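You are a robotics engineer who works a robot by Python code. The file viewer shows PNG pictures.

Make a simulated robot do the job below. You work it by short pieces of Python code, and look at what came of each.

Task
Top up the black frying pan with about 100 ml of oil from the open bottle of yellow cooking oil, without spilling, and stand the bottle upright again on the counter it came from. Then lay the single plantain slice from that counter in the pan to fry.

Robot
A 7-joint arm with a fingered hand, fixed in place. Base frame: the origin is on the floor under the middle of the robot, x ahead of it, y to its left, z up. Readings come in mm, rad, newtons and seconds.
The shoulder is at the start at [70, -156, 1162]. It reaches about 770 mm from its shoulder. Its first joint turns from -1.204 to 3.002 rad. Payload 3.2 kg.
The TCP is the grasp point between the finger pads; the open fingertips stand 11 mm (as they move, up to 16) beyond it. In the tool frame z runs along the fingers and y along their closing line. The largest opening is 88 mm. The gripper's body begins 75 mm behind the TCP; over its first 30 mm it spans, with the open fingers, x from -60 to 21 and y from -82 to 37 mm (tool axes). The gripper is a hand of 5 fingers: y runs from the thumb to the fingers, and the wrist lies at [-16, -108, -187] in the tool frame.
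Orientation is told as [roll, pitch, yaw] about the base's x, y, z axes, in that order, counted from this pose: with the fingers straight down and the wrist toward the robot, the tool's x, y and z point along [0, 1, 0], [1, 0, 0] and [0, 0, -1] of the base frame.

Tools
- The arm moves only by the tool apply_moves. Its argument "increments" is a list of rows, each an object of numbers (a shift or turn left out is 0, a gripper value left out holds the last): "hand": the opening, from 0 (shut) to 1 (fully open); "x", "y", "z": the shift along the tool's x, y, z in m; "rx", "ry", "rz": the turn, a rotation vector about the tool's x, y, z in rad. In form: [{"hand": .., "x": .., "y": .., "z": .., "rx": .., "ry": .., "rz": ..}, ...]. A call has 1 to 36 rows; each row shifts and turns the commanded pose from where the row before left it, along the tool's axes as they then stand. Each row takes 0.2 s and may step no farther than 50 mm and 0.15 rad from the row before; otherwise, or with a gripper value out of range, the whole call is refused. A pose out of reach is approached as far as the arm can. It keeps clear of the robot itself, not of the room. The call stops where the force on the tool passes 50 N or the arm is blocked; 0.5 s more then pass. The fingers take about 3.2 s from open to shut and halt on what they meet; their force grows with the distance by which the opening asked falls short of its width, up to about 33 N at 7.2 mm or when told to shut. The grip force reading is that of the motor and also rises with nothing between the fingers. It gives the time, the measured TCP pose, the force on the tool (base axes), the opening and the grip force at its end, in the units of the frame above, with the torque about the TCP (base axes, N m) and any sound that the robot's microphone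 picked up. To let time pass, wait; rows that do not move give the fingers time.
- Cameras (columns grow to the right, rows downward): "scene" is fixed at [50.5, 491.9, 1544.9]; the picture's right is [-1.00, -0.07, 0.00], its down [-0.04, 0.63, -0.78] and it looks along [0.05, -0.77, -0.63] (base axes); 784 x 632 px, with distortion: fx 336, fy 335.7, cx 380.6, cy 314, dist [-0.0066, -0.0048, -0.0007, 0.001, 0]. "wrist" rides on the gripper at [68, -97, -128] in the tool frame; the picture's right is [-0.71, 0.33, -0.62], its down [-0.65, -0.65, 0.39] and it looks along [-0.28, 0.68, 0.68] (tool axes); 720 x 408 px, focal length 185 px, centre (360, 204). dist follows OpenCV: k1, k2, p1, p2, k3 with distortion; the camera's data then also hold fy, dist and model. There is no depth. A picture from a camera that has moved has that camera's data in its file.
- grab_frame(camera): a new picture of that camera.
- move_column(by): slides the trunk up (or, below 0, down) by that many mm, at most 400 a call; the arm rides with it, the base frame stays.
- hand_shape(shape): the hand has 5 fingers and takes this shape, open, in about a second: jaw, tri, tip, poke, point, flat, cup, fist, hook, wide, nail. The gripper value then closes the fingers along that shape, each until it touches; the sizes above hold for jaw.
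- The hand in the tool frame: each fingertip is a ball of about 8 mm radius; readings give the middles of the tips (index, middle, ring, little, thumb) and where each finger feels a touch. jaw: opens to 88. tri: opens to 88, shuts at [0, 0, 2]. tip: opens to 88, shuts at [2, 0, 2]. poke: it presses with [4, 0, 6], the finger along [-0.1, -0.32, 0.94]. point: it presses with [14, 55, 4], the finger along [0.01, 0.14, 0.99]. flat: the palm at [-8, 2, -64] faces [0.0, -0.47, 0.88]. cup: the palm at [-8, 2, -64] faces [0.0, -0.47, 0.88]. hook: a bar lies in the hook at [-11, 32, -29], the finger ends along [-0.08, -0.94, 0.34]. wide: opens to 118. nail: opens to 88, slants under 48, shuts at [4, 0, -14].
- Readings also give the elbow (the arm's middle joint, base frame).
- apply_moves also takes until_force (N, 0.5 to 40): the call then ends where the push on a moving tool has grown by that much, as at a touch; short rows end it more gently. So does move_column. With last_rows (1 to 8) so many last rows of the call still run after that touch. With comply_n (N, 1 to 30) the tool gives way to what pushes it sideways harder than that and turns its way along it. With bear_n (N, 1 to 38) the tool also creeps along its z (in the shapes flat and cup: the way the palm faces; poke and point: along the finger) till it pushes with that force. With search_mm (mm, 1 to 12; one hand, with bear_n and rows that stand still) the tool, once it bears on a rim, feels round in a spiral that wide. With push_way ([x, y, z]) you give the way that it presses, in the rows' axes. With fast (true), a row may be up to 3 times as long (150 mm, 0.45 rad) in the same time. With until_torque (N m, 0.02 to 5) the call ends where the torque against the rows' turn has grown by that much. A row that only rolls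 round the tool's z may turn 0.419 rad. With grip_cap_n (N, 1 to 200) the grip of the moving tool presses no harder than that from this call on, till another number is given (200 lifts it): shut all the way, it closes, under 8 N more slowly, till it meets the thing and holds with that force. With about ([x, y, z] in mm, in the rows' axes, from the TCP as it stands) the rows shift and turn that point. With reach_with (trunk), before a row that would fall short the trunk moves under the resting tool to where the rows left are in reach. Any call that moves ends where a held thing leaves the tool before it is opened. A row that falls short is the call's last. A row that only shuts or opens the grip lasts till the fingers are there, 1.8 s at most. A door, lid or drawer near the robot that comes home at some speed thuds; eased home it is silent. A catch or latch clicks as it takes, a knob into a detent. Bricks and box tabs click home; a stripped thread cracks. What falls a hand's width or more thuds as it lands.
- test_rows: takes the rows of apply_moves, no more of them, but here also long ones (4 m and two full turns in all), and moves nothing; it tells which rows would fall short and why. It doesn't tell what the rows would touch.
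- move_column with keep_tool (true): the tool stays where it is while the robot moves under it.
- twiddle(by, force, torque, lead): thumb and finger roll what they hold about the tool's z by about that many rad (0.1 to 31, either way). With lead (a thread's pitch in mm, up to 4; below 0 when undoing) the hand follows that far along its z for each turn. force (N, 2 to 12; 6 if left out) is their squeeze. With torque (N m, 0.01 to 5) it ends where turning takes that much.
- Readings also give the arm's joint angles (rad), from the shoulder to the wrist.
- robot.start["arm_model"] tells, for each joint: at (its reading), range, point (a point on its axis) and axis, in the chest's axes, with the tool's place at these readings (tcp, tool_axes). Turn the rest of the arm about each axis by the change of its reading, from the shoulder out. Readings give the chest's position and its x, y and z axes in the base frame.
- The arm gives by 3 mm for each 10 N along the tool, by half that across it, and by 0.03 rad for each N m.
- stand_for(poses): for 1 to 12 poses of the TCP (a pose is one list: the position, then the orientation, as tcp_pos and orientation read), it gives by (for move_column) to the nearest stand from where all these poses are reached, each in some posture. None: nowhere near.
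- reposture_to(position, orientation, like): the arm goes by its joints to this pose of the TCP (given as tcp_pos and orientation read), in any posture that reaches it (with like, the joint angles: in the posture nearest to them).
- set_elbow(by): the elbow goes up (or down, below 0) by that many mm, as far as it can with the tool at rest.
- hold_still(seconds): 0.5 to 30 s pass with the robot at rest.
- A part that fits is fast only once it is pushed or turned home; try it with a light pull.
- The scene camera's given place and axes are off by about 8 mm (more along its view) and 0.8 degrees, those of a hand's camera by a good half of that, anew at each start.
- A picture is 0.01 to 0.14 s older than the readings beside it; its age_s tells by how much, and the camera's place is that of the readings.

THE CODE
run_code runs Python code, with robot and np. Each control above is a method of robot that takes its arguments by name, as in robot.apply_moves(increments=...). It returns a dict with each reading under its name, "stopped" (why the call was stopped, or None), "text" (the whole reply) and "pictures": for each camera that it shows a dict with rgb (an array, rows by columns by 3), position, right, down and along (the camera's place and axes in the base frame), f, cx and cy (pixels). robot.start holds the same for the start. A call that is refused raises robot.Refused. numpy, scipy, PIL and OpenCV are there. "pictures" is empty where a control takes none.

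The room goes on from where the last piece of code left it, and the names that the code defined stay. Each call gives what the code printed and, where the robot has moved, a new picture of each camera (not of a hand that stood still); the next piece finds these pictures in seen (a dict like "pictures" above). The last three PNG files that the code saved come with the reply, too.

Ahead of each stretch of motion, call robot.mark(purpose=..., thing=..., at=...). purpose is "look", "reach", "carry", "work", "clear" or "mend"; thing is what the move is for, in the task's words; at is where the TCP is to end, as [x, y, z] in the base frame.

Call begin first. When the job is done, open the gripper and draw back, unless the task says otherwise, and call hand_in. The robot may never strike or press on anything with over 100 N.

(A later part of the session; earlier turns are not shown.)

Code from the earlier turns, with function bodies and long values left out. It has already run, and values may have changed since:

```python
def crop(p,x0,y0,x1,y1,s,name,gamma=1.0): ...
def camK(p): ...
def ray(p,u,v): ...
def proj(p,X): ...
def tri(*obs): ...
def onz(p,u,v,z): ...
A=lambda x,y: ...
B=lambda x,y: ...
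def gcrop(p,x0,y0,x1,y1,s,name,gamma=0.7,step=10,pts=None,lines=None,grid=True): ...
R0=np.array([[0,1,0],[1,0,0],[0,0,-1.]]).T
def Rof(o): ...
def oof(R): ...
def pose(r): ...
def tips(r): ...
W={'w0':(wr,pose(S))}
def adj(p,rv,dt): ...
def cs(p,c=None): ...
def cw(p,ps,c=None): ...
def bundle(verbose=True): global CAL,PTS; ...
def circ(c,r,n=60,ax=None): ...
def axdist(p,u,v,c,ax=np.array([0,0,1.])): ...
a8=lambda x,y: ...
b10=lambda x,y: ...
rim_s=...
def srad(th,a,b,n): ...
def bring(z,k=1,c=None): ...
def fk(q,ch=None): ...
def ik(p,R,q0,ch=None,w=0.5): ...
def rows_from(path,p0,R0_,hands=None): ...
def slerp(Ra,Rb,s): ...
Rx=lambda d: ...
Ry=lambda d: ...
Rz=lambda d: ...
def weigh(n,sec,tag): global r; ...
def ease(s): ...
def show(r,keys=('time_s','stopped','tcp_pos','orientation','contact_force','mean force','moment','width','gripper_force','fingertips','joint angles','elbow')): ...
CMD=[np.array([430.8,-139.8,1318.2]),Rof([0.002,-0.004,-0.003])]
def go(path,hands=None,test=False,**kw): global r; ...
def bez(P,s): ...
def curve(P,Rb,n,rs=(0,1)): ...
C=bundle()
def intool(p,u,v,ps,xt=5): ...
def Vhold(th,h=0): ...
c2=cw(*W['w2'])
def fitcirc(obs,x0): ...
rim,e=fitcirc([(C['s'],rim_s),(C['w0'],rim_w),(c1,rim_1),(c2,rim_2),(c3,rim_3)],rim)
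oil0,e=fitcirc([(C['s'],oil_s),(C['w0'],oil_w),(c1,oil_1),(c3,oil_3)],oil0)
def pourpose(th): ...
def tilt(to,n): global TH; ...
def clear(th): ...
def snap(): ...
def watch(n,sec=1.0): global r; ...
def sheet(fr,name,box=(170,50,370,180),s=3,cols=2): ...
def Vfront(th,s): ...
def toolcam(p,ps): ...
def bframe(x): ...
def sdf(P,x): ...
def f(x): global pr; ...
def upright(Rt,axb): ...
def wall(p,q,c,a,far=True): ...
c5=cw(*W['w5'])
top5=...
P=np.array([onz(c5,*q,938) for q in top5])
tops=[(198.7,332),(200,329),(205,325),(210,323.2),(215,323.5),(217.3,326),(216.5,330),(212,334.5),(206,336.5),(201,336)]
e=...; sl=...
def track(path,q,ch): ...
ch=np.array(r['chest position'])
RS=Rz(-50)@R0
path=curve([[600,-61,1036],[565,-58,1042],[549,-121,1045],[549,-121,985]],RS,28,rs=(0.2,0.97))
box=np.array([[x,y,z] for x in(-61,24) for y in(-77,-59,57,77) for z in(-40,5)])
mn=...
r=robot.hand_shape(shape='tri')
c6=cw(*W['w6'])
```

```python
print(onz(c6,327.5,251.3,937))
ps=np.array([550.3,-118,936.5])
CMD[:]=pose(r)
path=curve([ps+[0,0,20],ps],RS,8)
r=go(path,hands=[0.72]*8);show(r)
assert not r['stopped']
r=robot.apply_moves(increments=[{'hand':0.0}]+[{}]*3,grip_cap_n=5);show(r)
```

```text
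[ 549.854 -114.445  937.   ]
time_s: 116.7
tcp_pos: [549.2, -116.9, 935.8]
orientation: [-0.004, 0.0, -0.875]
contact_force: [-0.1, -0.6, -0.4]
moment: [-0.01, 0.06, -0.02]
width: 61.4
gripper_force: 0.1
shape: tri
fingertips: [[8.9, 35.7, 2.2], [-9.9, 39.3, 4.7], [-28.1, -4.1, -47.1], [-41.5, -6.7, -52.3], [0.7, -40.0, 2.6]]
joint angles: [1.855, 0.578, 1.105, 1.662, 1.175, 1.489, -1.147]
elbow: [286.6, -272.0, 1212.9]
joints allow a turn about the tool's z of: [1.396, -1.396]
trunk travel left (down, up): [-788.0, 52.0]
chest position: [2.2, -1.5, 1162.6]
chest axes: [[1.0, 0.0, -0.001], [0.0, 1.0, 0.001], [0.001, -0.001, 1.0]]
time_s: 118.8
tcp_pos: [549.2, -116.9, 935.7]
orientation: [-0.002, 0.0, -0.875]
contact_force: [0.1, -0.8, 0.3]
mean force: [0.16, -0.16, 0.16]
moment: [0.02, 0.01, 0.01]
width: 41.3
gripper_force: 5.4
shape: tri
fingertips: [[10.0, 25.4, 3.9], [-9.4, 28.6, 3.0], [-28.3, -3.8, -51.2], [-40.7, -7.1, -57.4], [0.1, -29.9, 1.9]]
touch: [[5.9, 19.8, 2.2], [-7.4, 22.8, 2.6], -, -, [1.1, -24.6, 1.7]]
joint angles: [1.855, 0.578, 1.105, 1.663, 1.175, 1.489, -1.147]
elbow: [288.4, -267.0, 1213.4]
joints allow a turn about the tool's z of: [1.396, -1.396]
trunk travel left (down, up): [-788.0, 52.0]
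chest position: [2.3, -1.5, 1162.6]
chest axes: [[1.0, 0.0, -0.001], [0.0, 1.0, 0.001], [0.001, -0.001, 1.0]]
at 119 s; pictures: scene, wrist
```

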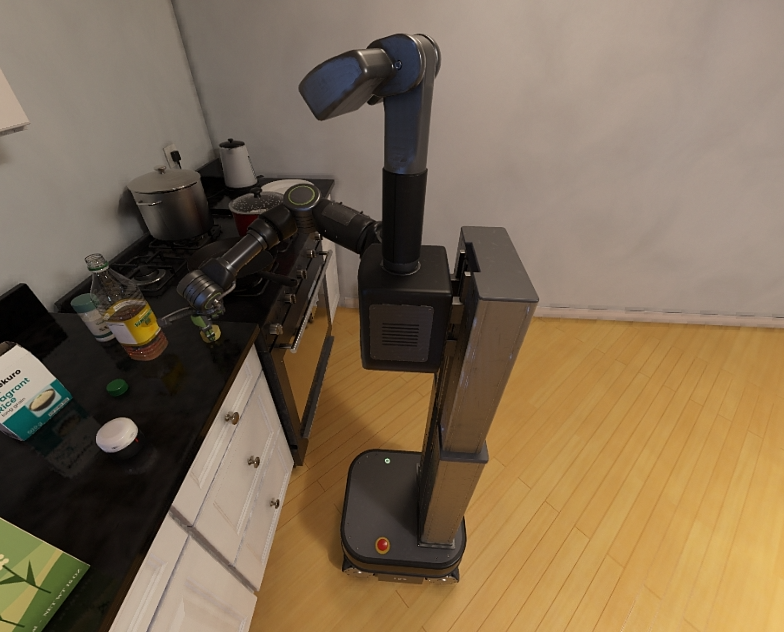

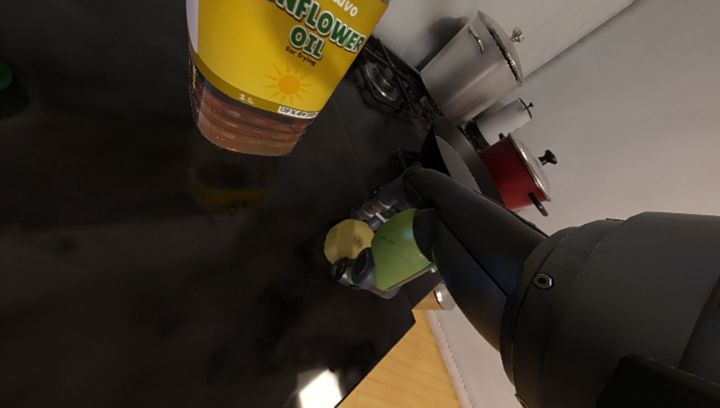

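```python
ws0=seen['wrist']
robot.mark(purpose='carry',thing='plantain slice',at=[592,-420,966])
r=go([(ps+[0,0,dz],RS) for dz in(2,6,13,21,30)]);print(r['tcp_pos'],r['width'],r['gripper_force'],r.get('touch'))
assert not r['stopped'] and r['width']>37 and r.get('touch')
path=curve([[550,-125,1065],[588,-380,1070],[592,-420,995]],RS,20)
print([p.round().tolist() for p,R in path[::2]])
go(path,test=True)
r=go(path);show(r)
```

```text
[549.7, -117.0, 965.7] 41.3 4.9 [[5.5, 20.1, 1.5], [-7.4, 23.0, 3.5], None, None, [1.2, -23.9, 1.9]]
[[550.0, -118.0, 969.0], [551.0, -122.0, 983.0], [553.0, -138.0, 1006.0], [558.0, -173.0, 1028.0], [565.0, -226.0, 1042.0], [574.0, -288.0, 1046.0], [582.0, -345.0, 1039.0], [588.0, -387.0, 1024.0], [591.0, -410.0, 1008.0], [592.0, -419.0, 997.0]]
every row is in reach
fingertips at the last pose, as now bent (base frame): [[615.0, -432.0, 991.0], [602.0, -447.0, 991.0], [568.0, -435.0, 1048.0], [556.0, -441.0, 1053.0], [572.0, -396.0, 992.0]]
time_s: 125.5
tcp_pos: [591.5, -419.3, 993.8]
orientation: [-0.002, 0.0, -0.875]
contact_force: [0.1, 0.2, -1.2]
moment: [0.03, 0.0, 0.04]
width: 41.3
gripper_force: 5.4
shape: tri
fingertips: [[10.0, 25.4, 3.9], [-9.4, 28.6, 3.0], [-28.2, -3.0, -53.7], [-41.1, -5.8, -59.3], [1.1, -30.5, 2.1]]
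touch: [[6.4, 20.3, 1.7], [-8.1, 23.1, 3.1], -, -, [2.1, -23.9, 2.0]]
joint angles: [1.951, 1.068, 1.082, 1.269, 1.196, 1.178, -1.974]
elbow: [204.7, -359.8, 1202.5]
joints allow a turn about the tool's z of: [0.873, -0.698]
trunk travel left (down, up): [-788.0, 52.0]
chest position: [0.0, -2.4, 1162.7]
chest axes: [[1.0, 0.0, -0.0009], [0.0, 1.0, 0.0019], [0.0009, -0.0019, 1.0]]
at 126 s; pictures: scene, wrist
```

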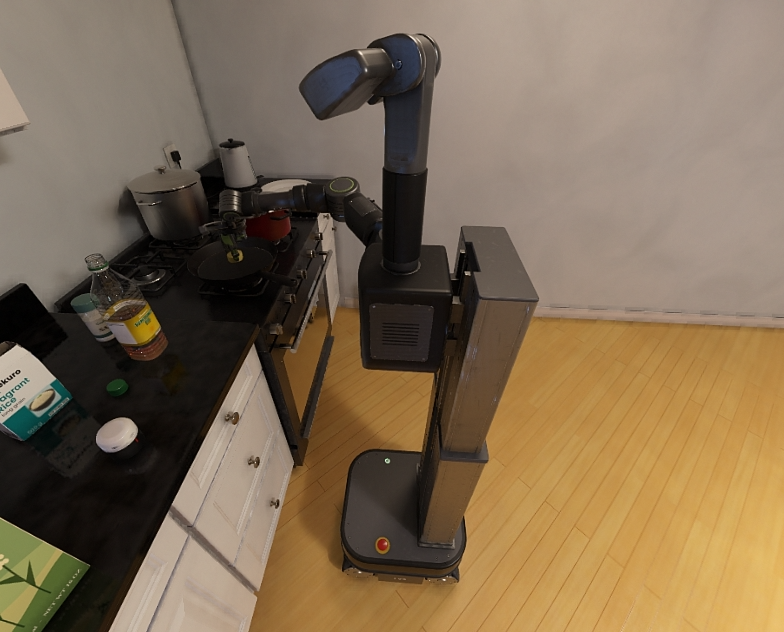

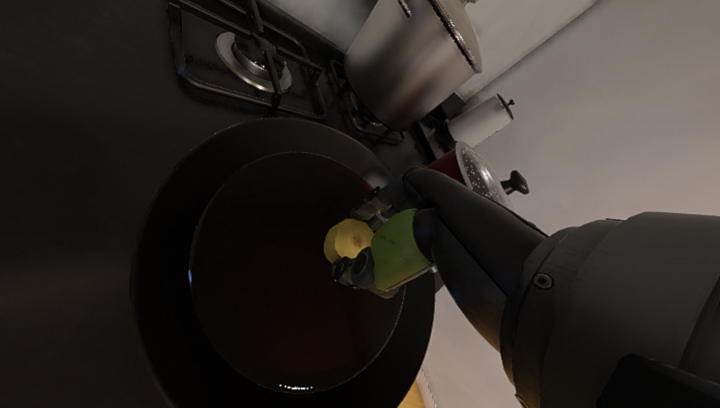

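```python
W['w7']=(seen['wrist'],pose(r));c7=cw(*W['w7']);sc7=seen['scene']
gcrop(c7,115,100,455,408,4,'a.png',gamma=0.45,step=20,lines=[proj(c7,circ(rim[:3],rim[3]))])
gcrop(sc7,175,215,300,305,9,'b.png',gamma=0.5,lines=[proj(C['s'],circ([596.5,-427.5,952.5],119))])
```

```text
at 126 s; pictures: a.png, b.png
```

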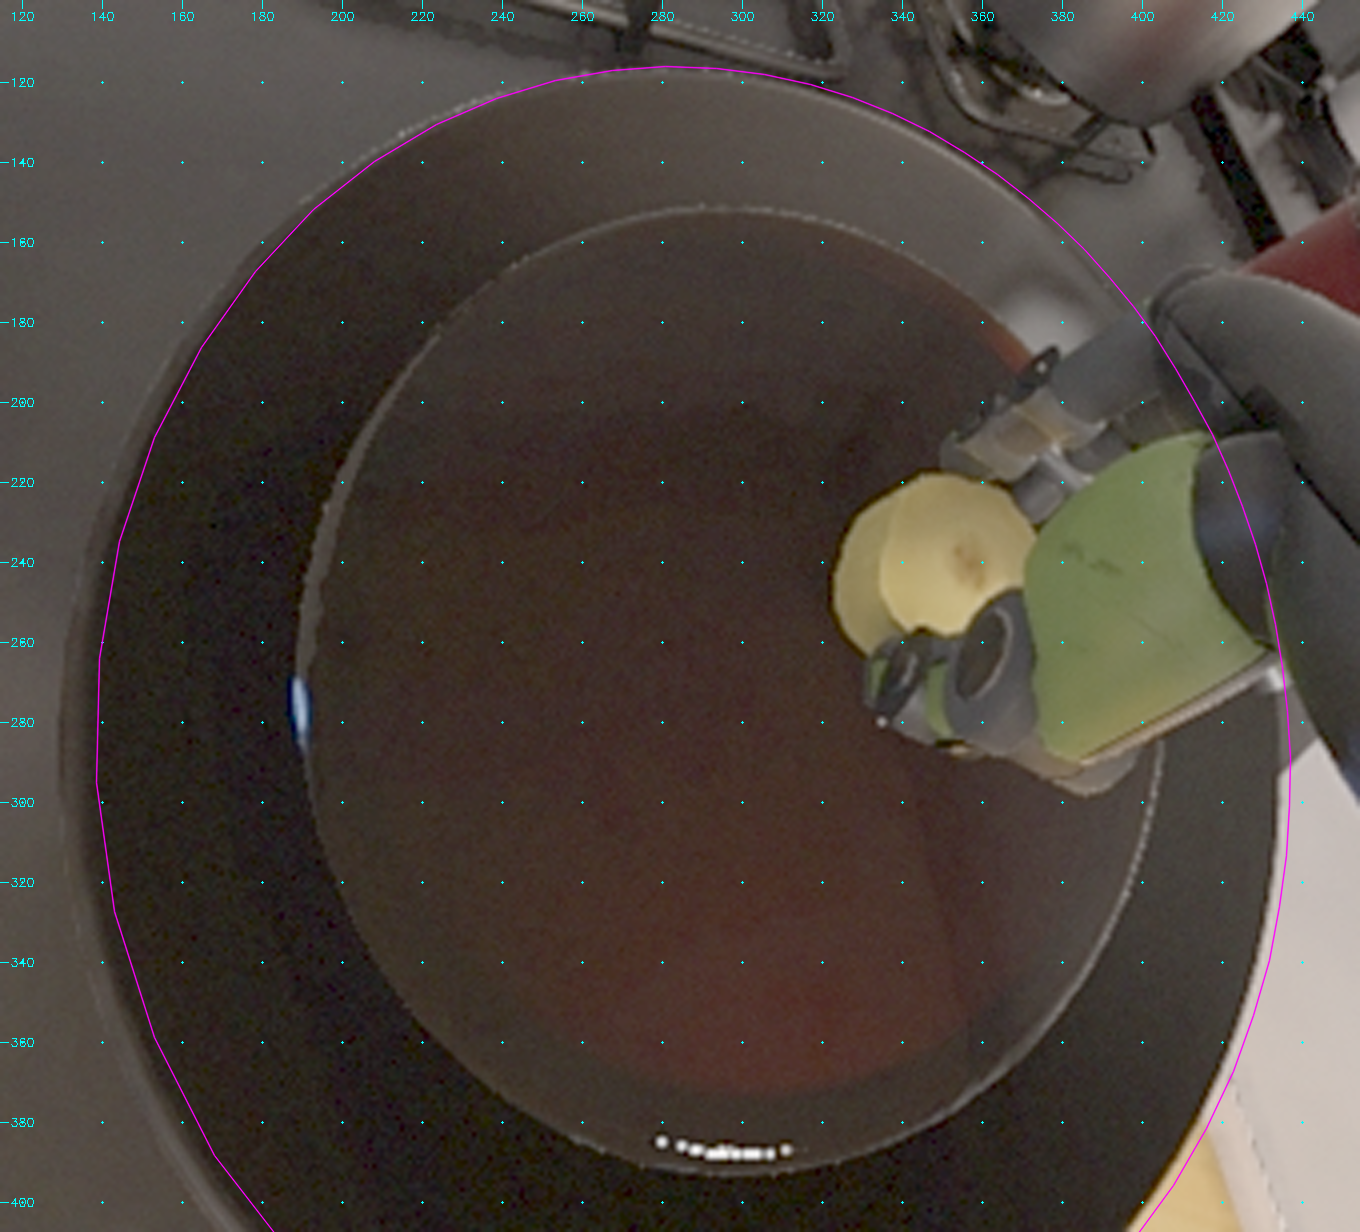

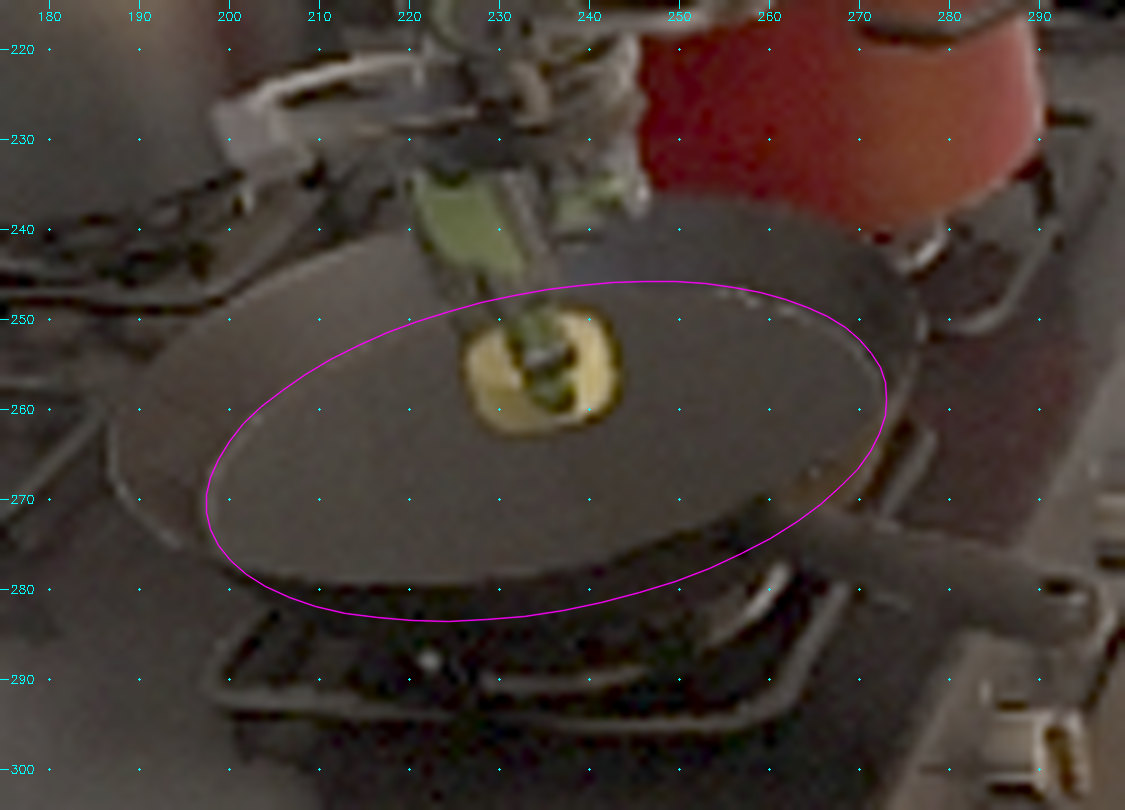

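```python
oil_7=[(300,151.3),(320,154.5),(345,166),(365,184),(405,288),(401,312),(390,340),(370,364),(345,382),(305,393),(265,387),(220,356),(195,305),(188.7,265),(196,224),(215,192),(243,165.5),(270,154)]
oil_s7=[(198.3,269),(201,262.5),(210,255.7),(218,251.8),(250,246.3),(257,247.5),(264,249.7),(270,253),(272.5,258)]
oil1,e=fitcirc([(c7,oil_7),(C['s'],oil_s7)],oil0);print(oil1,e)
rim_7=[(129.5,285),(135,240),(150,200),(190,150),(230,126),(285,117),(330,128),(370,149),(434.5,300),(430,340),(415,382),(165,404),(137,345)]
print(fitcirc([(c7,rim_7),(C['s'],rim_s)],rim))
print('slice top',tri((c7,356.5,240.5),(C['s'],233.5,253.3)))
```

```text
[ 595.247 -422.57   952.588  117.279] 0.8868513598015616
(array([ 595.177, -423.968,  981.748,  139.573]), np.float64(0.4822981981568056))
slice top (array([ 589.48 , -417.228,  994.979]), [0.4, 0.4])
at 126 s; pictures: none, as the robot has not moved
```

```python
r=go(curve([[592,-420,967.5]],RS,8),until_force=3.0);show(r)
robot.mark(purpose='clear',thing='plantain slice',at=[470,-250,1160])
r=robot.apply_moves(increments=[{'hand':0.68}]);show(r)
w=snap();gcrop(w,280,170,420,320,7,'a.png',gamma=0.55,grid=False)
```

```text
time_s: 127.4
tcp_pos: [591.2, -419.1, 967.3]
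orientation: [-0.004, 0.002, -0.875]
contact_force: [0.6, 0.3, -0.1]
moment: [0.01, 0.02, -0.02]
width: 41.3
gripper_force: 4.8
shape: tri
fingertips: [[10.0, 25.4, 3.9], [-9.4, 28.6, 3.0], [-28.2, -3.0, -53.7], [-41.1, -5.8, -59.3], [0.4, -30.4, 1.8]]
touch: [[6.6, 19.8, 1.9], [-8.7, 23.2, 2.8], -, -, [1.4, -24.0, 1.5]]
joint angles: [1.904, 1.065, 1.058, 1.271, 1.182, 1.122, -1.93]
elbow: [209.1, -361.5, 1197.9]
joints allow a turn about the tool's z of: [0.873, -0.698]
trunk travel left (down, up): [-788.0, 52.0]
chest position: [0.1, -2.4, 1162.7]
chest axes: [[1.0, 0.0, -0.0009], [0.0, 1.0, 0.0019], [0.0009, -0.0019, 1.0]]
time_s: 129.1
tcp_pos: [591.1, -419.2, 967.4]
orientation: [-0.002, 0.0, -0.875]
contact_force: [-0.3, 0.2, 0.1]
mean force: [0.01, 0.02, 0.07]
moment: [0.01, -0.01, -0.01]
width: 60.8
gripper_force: 0.1
shape: tri
fingertips: [[10.3, 37.2, 2.1], [-10.0, 38.5, 3.4], [-28.3, -3.9, -48.6], [-41.4, -7.7, -53.9], [-0.2, -38.3, 3.1]]
joint angles: [1.904, 1.065, 1.058, 1.271, 1.182, 1.122, -1.93]
elbow: [209.1, -361.5, 1197.9]
joints allow a turn about the tool's z of: [0.873, -0.698]
trunk travel left (down, up): [-788.0, 52.0]
chest position: [0.0, -2.3, 1162.7]
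chest axes: [[1.0, 0.0, -0.0009], [0.0, 1.0, 0.0018], [0.0009, -0.0018, 1.0]]
at 129 s; pictures: scene, wrist, a.png
```

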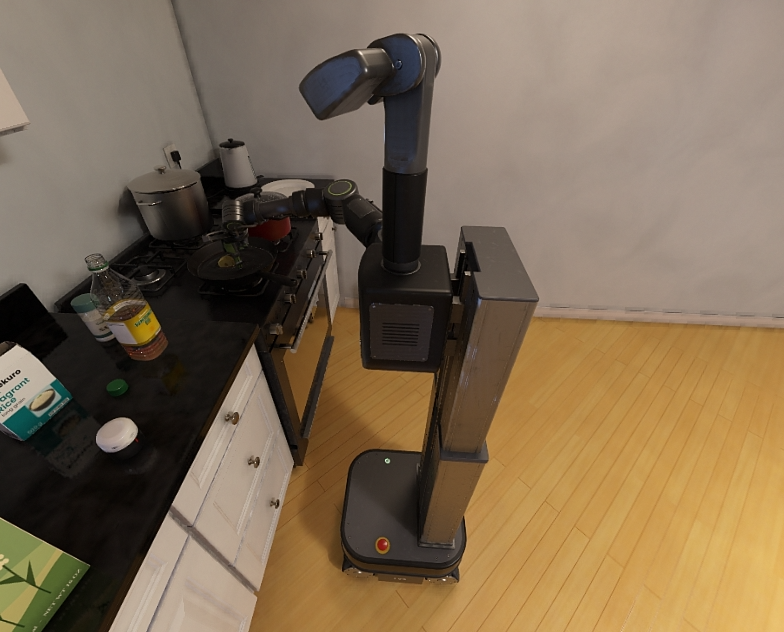

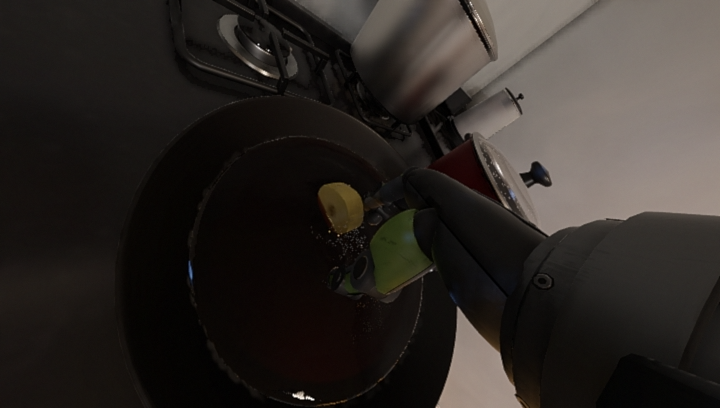

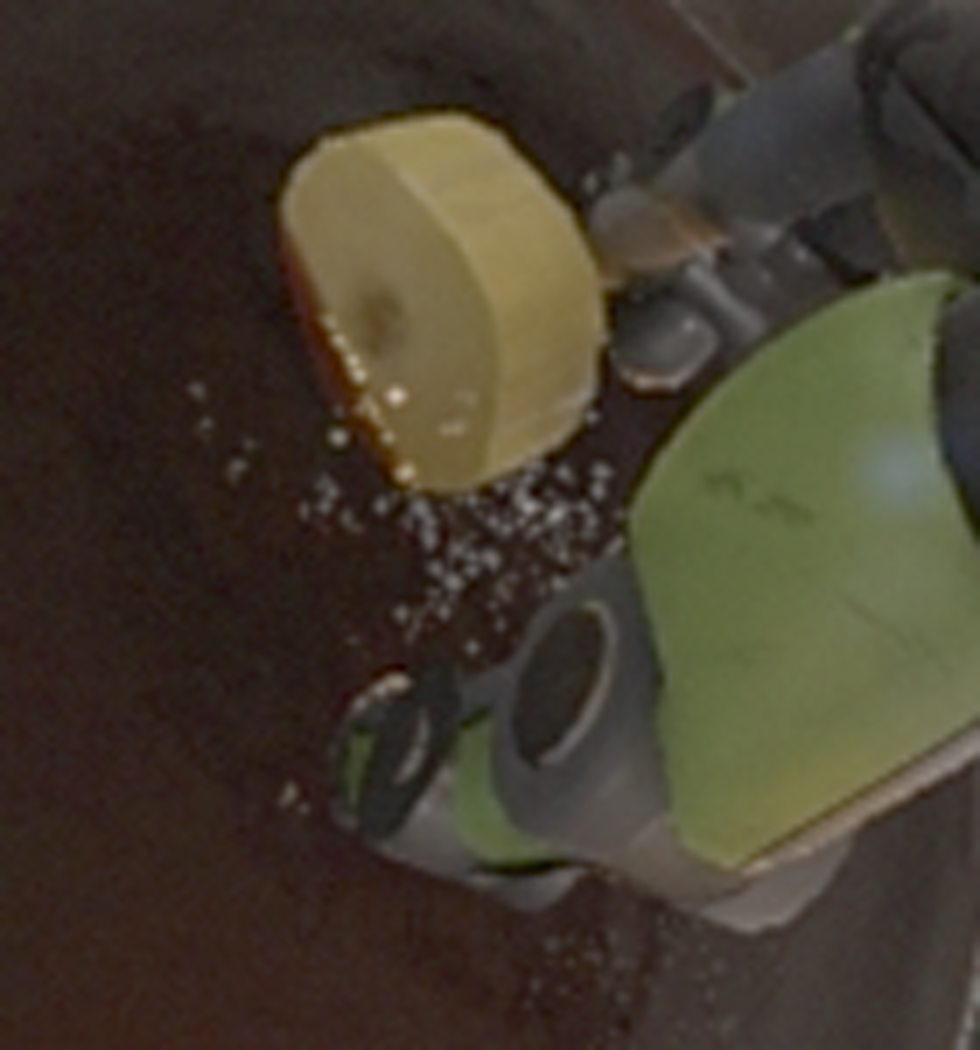

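```python
w8=snap();sc8=robot.grab_frame(camera='scene')['pictures']['scene'];r8=r
c8=cw(w8,pose(r))
gcrop(c8,295,165,395,265,10,'a.png',gamma=0.5,pts=proj(c8,tips(r)))
gcrop(sc8,205,240,255,285,20,'b.png',gamma=0.5,step=5,pts=proj(C['s'],tips(r)))
gcrop(c8,105,85,465,408,3,'c.png',gamma=0.45,step=20,lines=[proj(c8,circ([595.2,-424,981.7],139.6))])
print(tips(r))
```

```text
[[ 622.848 -441.153  965.279]
 [ 608.098 -455.165  964.02 ]
 [ 566.953 -434.284 1016.057]
 [ 554.471 -439.758 1021.383]
 [ 566.392 -389.935  964.3  ]]
at 133 s; pictures: a.png, b.png, c.png
```

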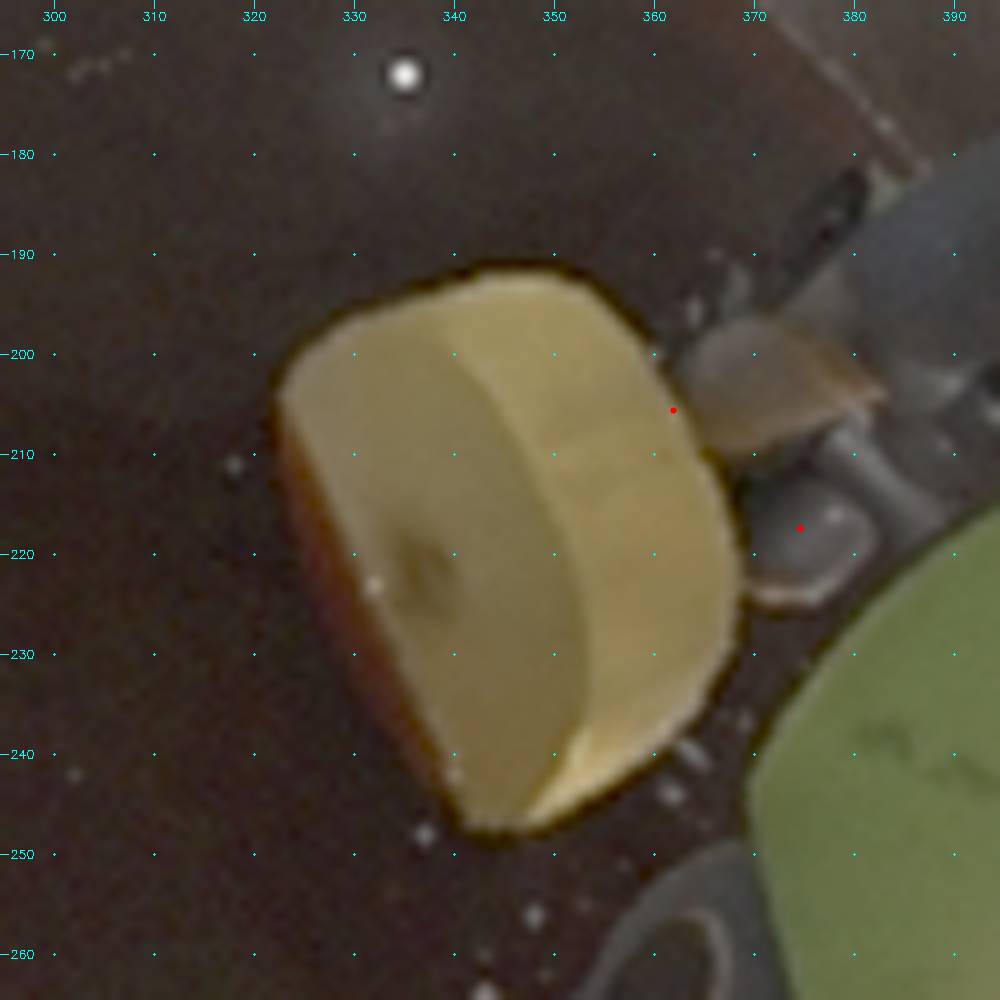

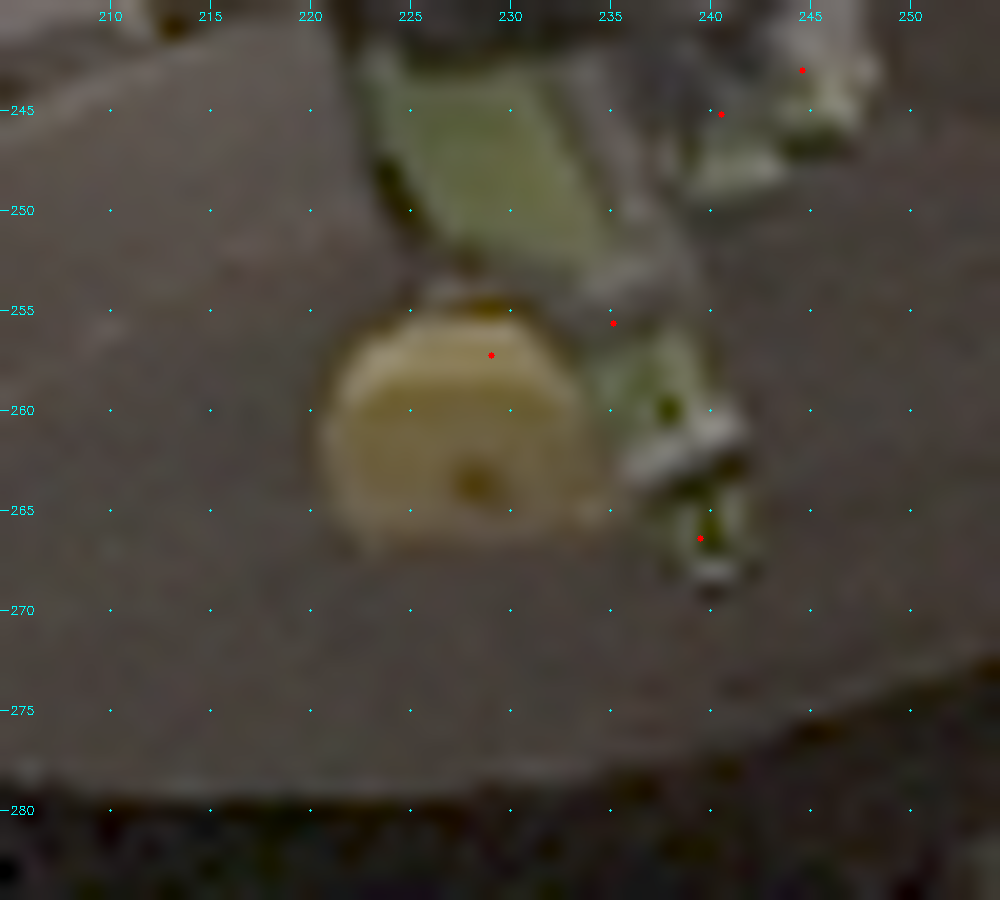

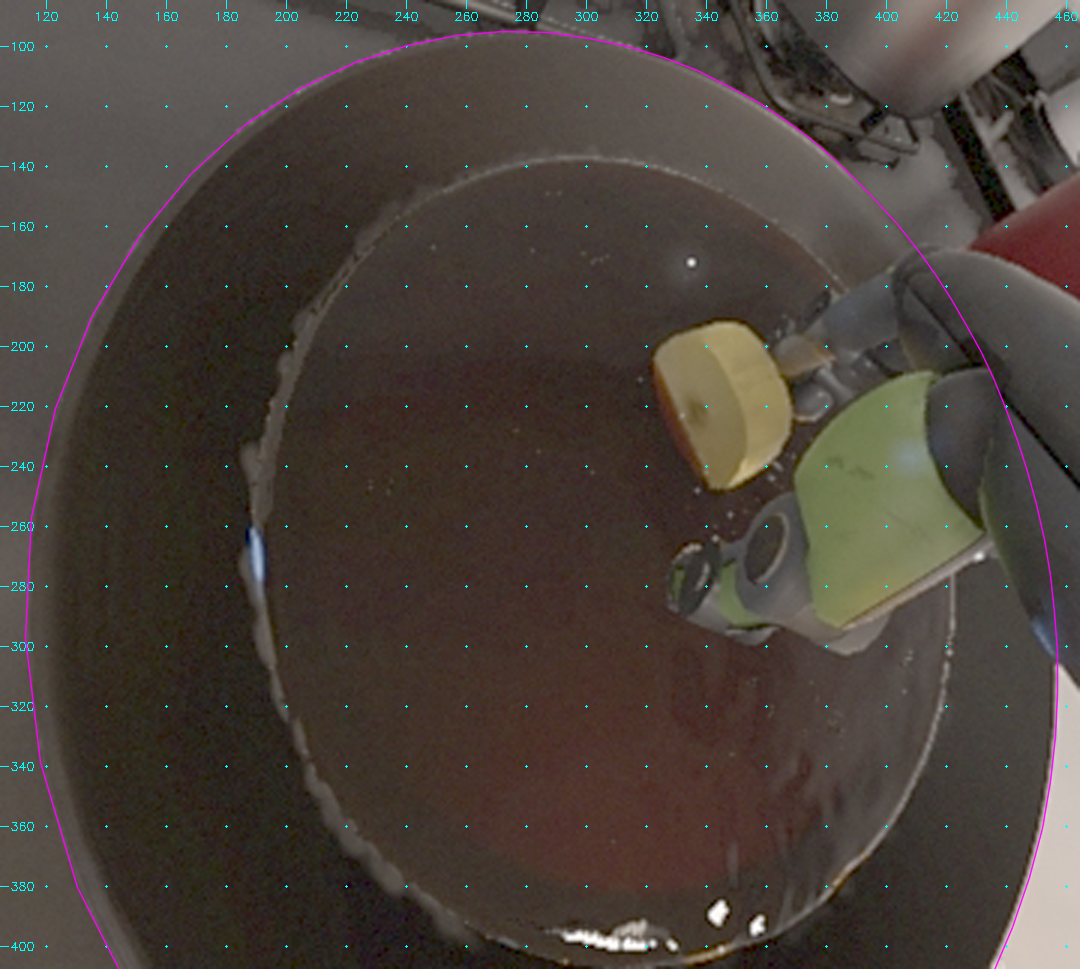

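```python
w9=snap();c9=cw(w9,pose(r))
d,e=tri((c8,336.8,222),(C['s'],228.2,263.7));print(d,e)
a_,b_=onz(c8,323,204,952.8),onz(c8,341,247,952.8);print(a_,b_,np.linalg.norm(a_-b_))
u_=(a_-b_)/np.linalg.norm(a_-b_);nrm=np.array([-u_[1],u_[0],0]);print('normal',nrm)
o,w_=ray(c8,336.8,222);fc=o+w_*((a_-o)@nrm)/(w_@nrm);print('face centre',fc)
L=[circ(fc,23,ax=nrm),circ(fc-19*nrm,23,ax=nrm)]
gcrop(c9,295,165,395,265,10,'a.png',gamma=0.5,lines=[proj(c9,l) for l in L])
gcrop(robot.grab_frame(camera='scene')['pictures']['scene'],205,240,255,285,20,'b.png',gamma=0.5,step=5,lines=[proj(C['s'],l) for l in L])
for P in tips(r): print(((P-fc)@u_).round(1),((P-fc)@nrm).round(1),(P[2]-fc[2]).round(1))
```

```text
[ 611.061 -405.389  962.829] [0.0, 0.0]
[ 633.218 -403.652  952.8  ] [ 589.018 -408.905  952.8  ] 44.51026991806225
normal [-0.118  0.993  0.   ]
face centre [ 611.309 -406.256  961.678]
7.3 -36.0 3.6
-9.0 -48.2 2.3
-47.4 -22.6 54.4
-60.4 -26.6 59.7
-42.7 21.5 2.6
at 137 s; pictures: a.png, b.png
```

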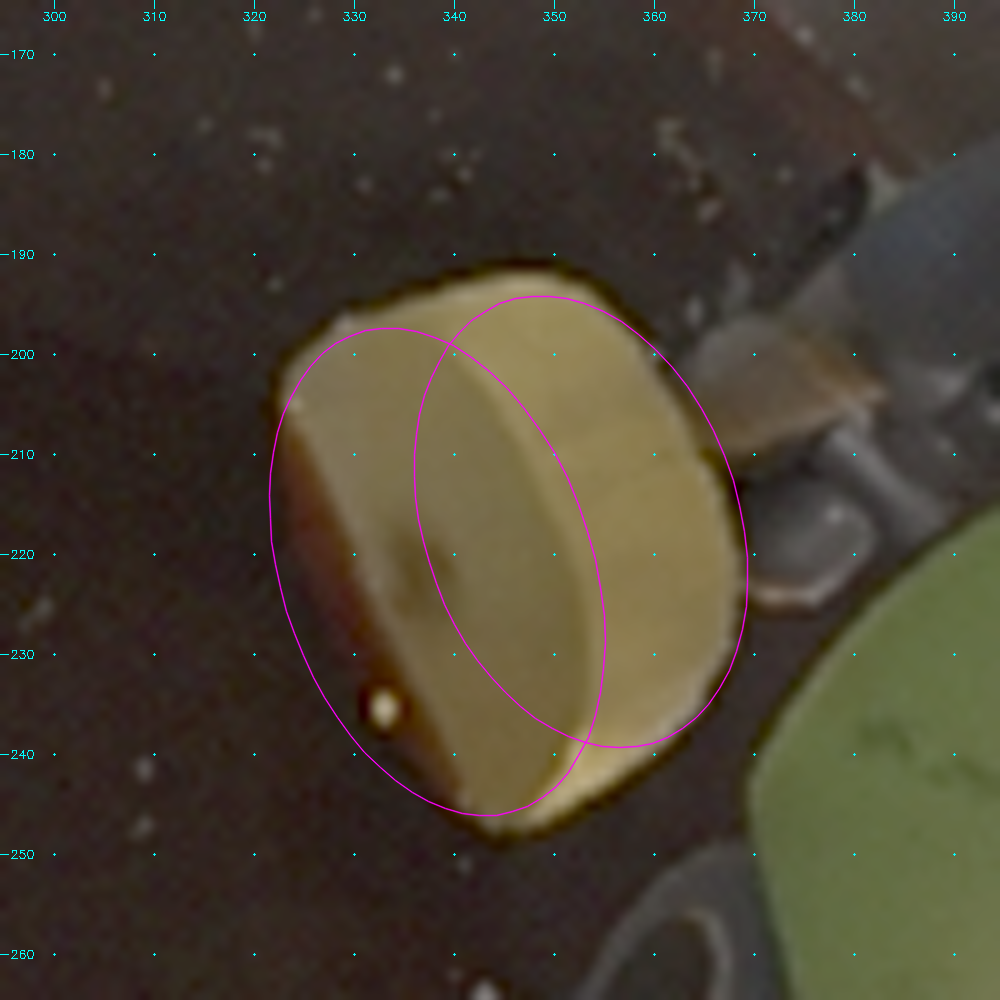

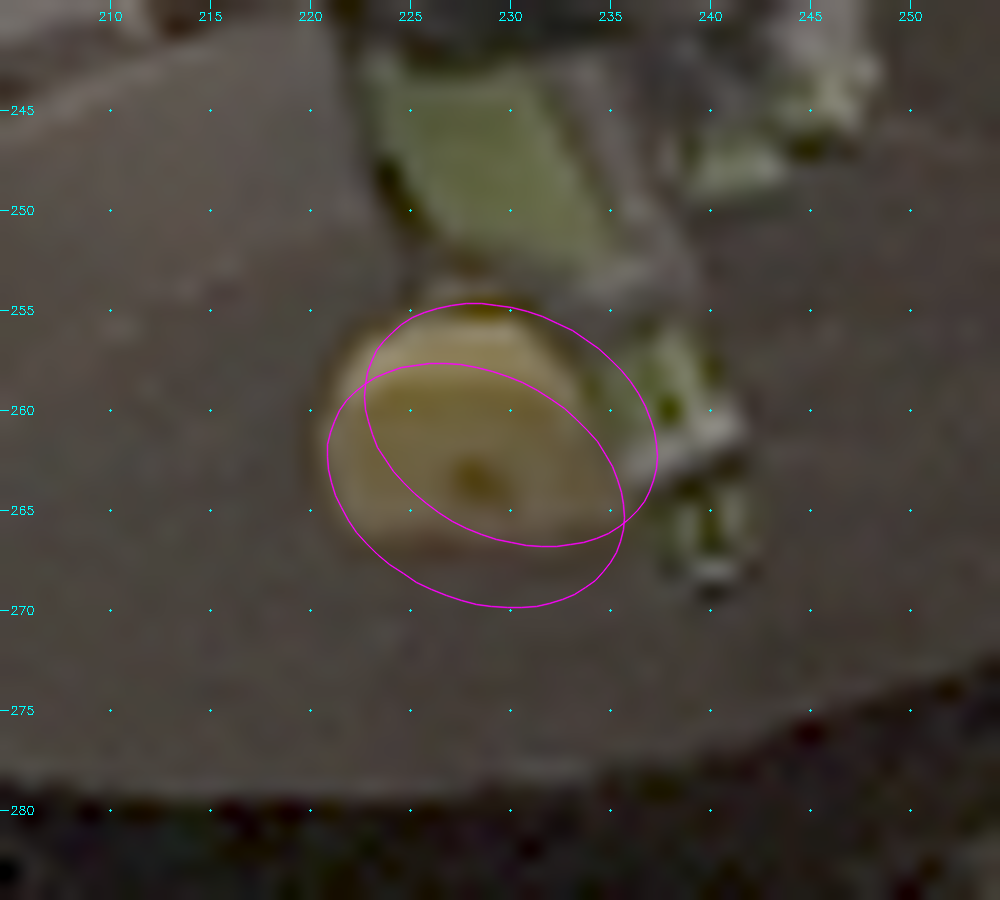

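```python
p=CMD[0].copy();p1=p-6*u_+4*nrm+[0,0,12];p2=p1+33*nrm
robot.mark(purpose='mend',thing='plantain slice',at=p2.round().tolist())
path=[(p-2*u_+[0,0,4],RS),(p-5*u_+1*nrm+[0,0,9.5],RS),(p1,RS)]+[(p1+k*3*nrm,RS) for k in range(1,12)]
r=go(path,until_force=4.0);show(r)
w=snap();gcrop(w,270,160,420,320,6,'a.png',gamma=0.5,grid=False)
gcrop(robot.grab_frame(camera='scene')['pictures']['scene'],195,240,265,295,14,'b.png',gamma=0.5,grid=False)
```

```text
time_s: 140.5
tcp_pos: [580.2, -383.1, 977.8]
orientation: [-0.002, 0.0, -0.875]
contact_force: [0.7, -0.3, 0.0]
moment: [-0.02, 0.01, 0.03]
width: 61.0
gripper_force: 0.0
shape: tri
fingertips: [[10.3, 37.2, 2.1], [-10.0, 38.5, 3.4], [-28.6, -3.9, -46.8], [-41.4, -7.7, -53.9], [0.8, -38.6, 3.3]]
joint angles: [1.962, 1.084, 1.052, 1.422, 1.145, 1.213, -1.831]
elbow: [202.2, -364.0, 1201.1]
joints allow a turn about the tool's z of: [1.047, -0.698]
trunk travel left (down, up): [-788.0, 52.0]
chest position: [0.0, -2.3, 1162.7]
chest axes: [[1.0, 0.0, -0.0009], [0.0, 1.0, 0.0018], [0.0009, -0.0018, 1.0]]
at 141 s; pictures: scene, wrist, a.png, b.png
```

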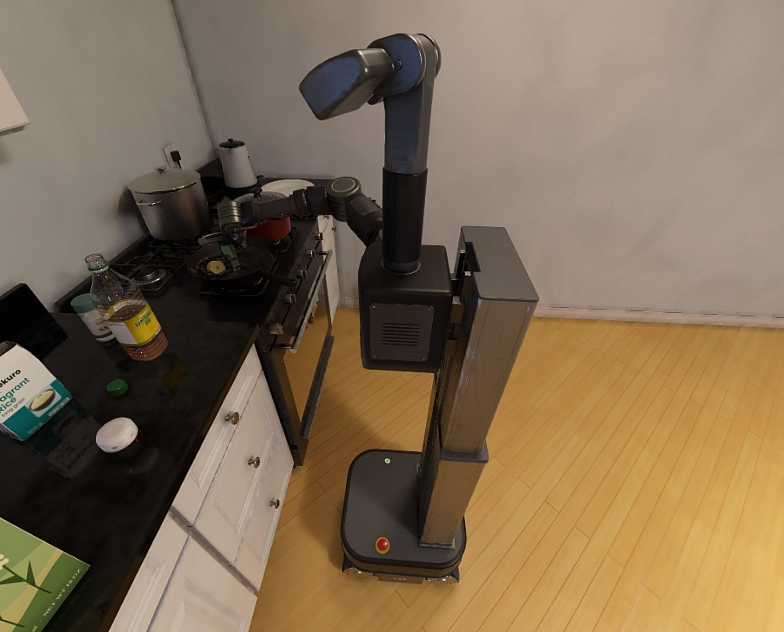

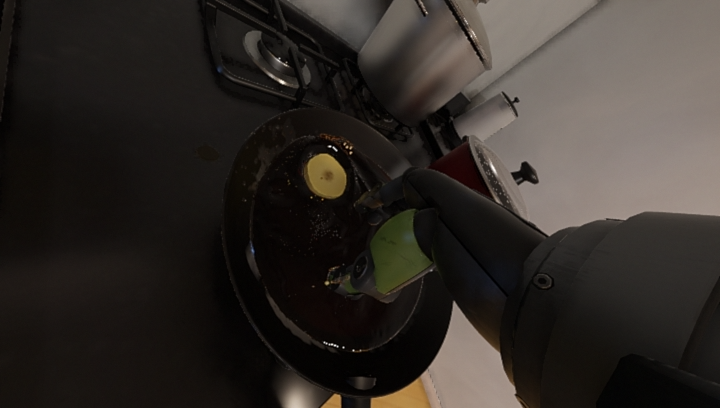

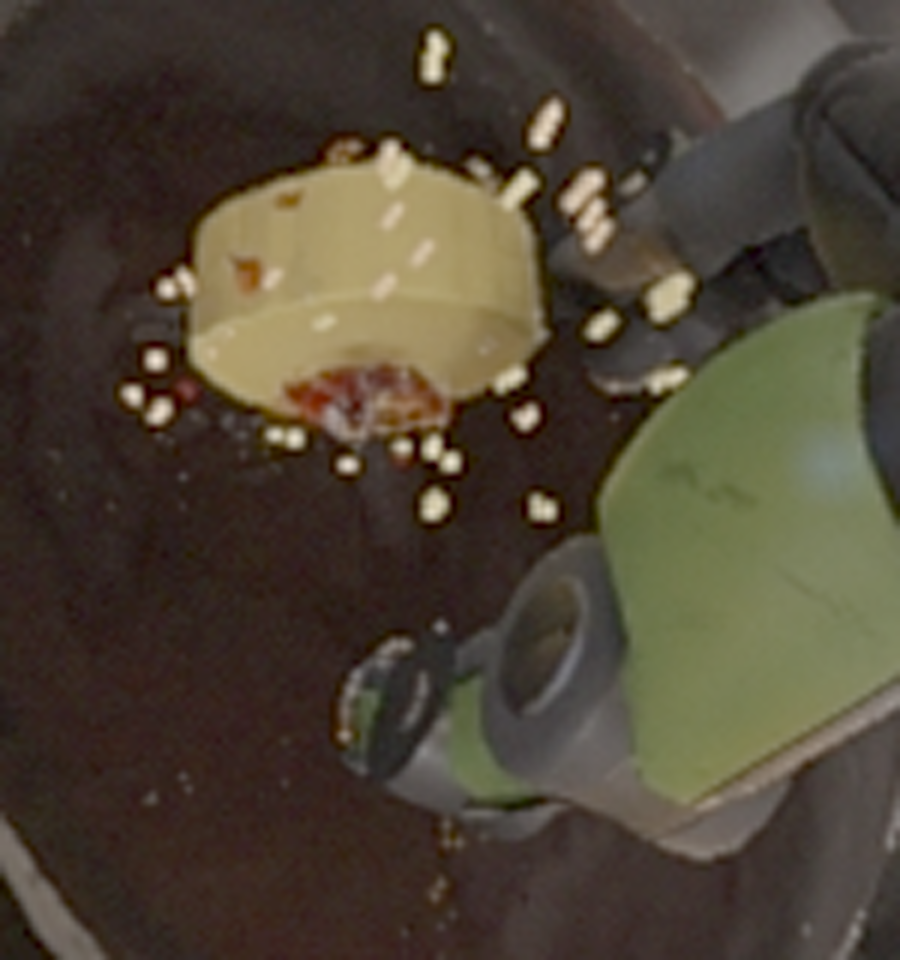

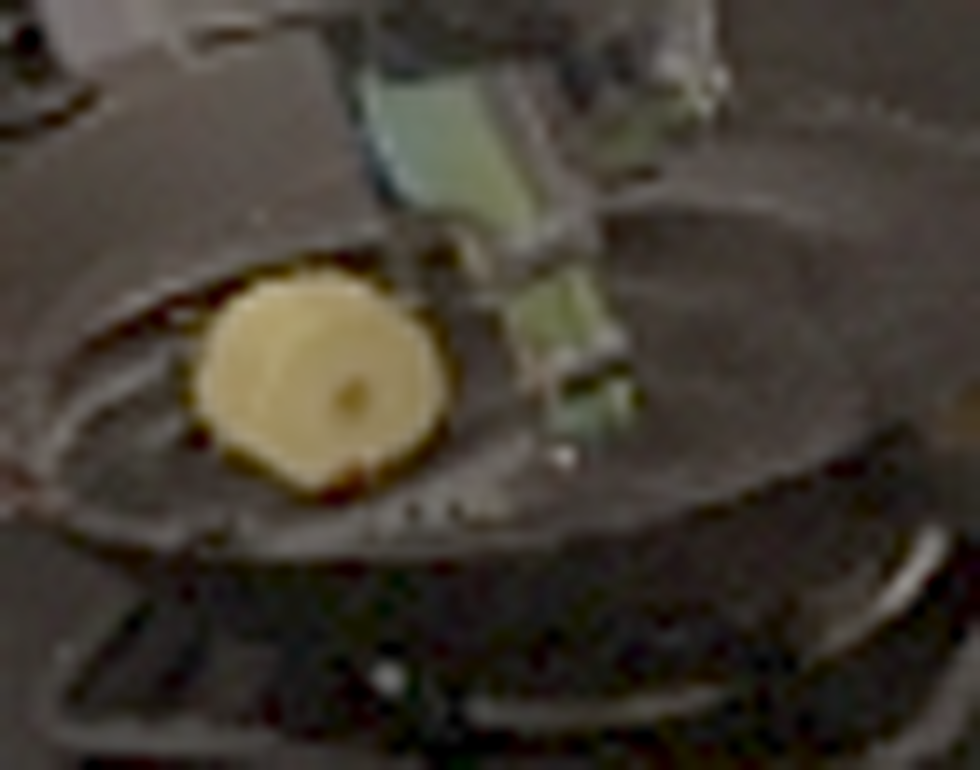

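```python
fr=[]
for i in range(4):
    fr.append((i,0,snap()))
sheet(fr,'a.png',box=(170,90,470,408),s=2)
s_=robot.grab_frame(camera='scene')['pictures']['scene']
gcrop(s_,130,200,310,340,6,'b.png',gamma=0.5,grid=False)
gcrop(fr[-1][2],0,0,720,408,2,'c.png',gamma=0.5,grid=False)
```

```text
at 146 s; pictures: a.png, b.png, c.png
```

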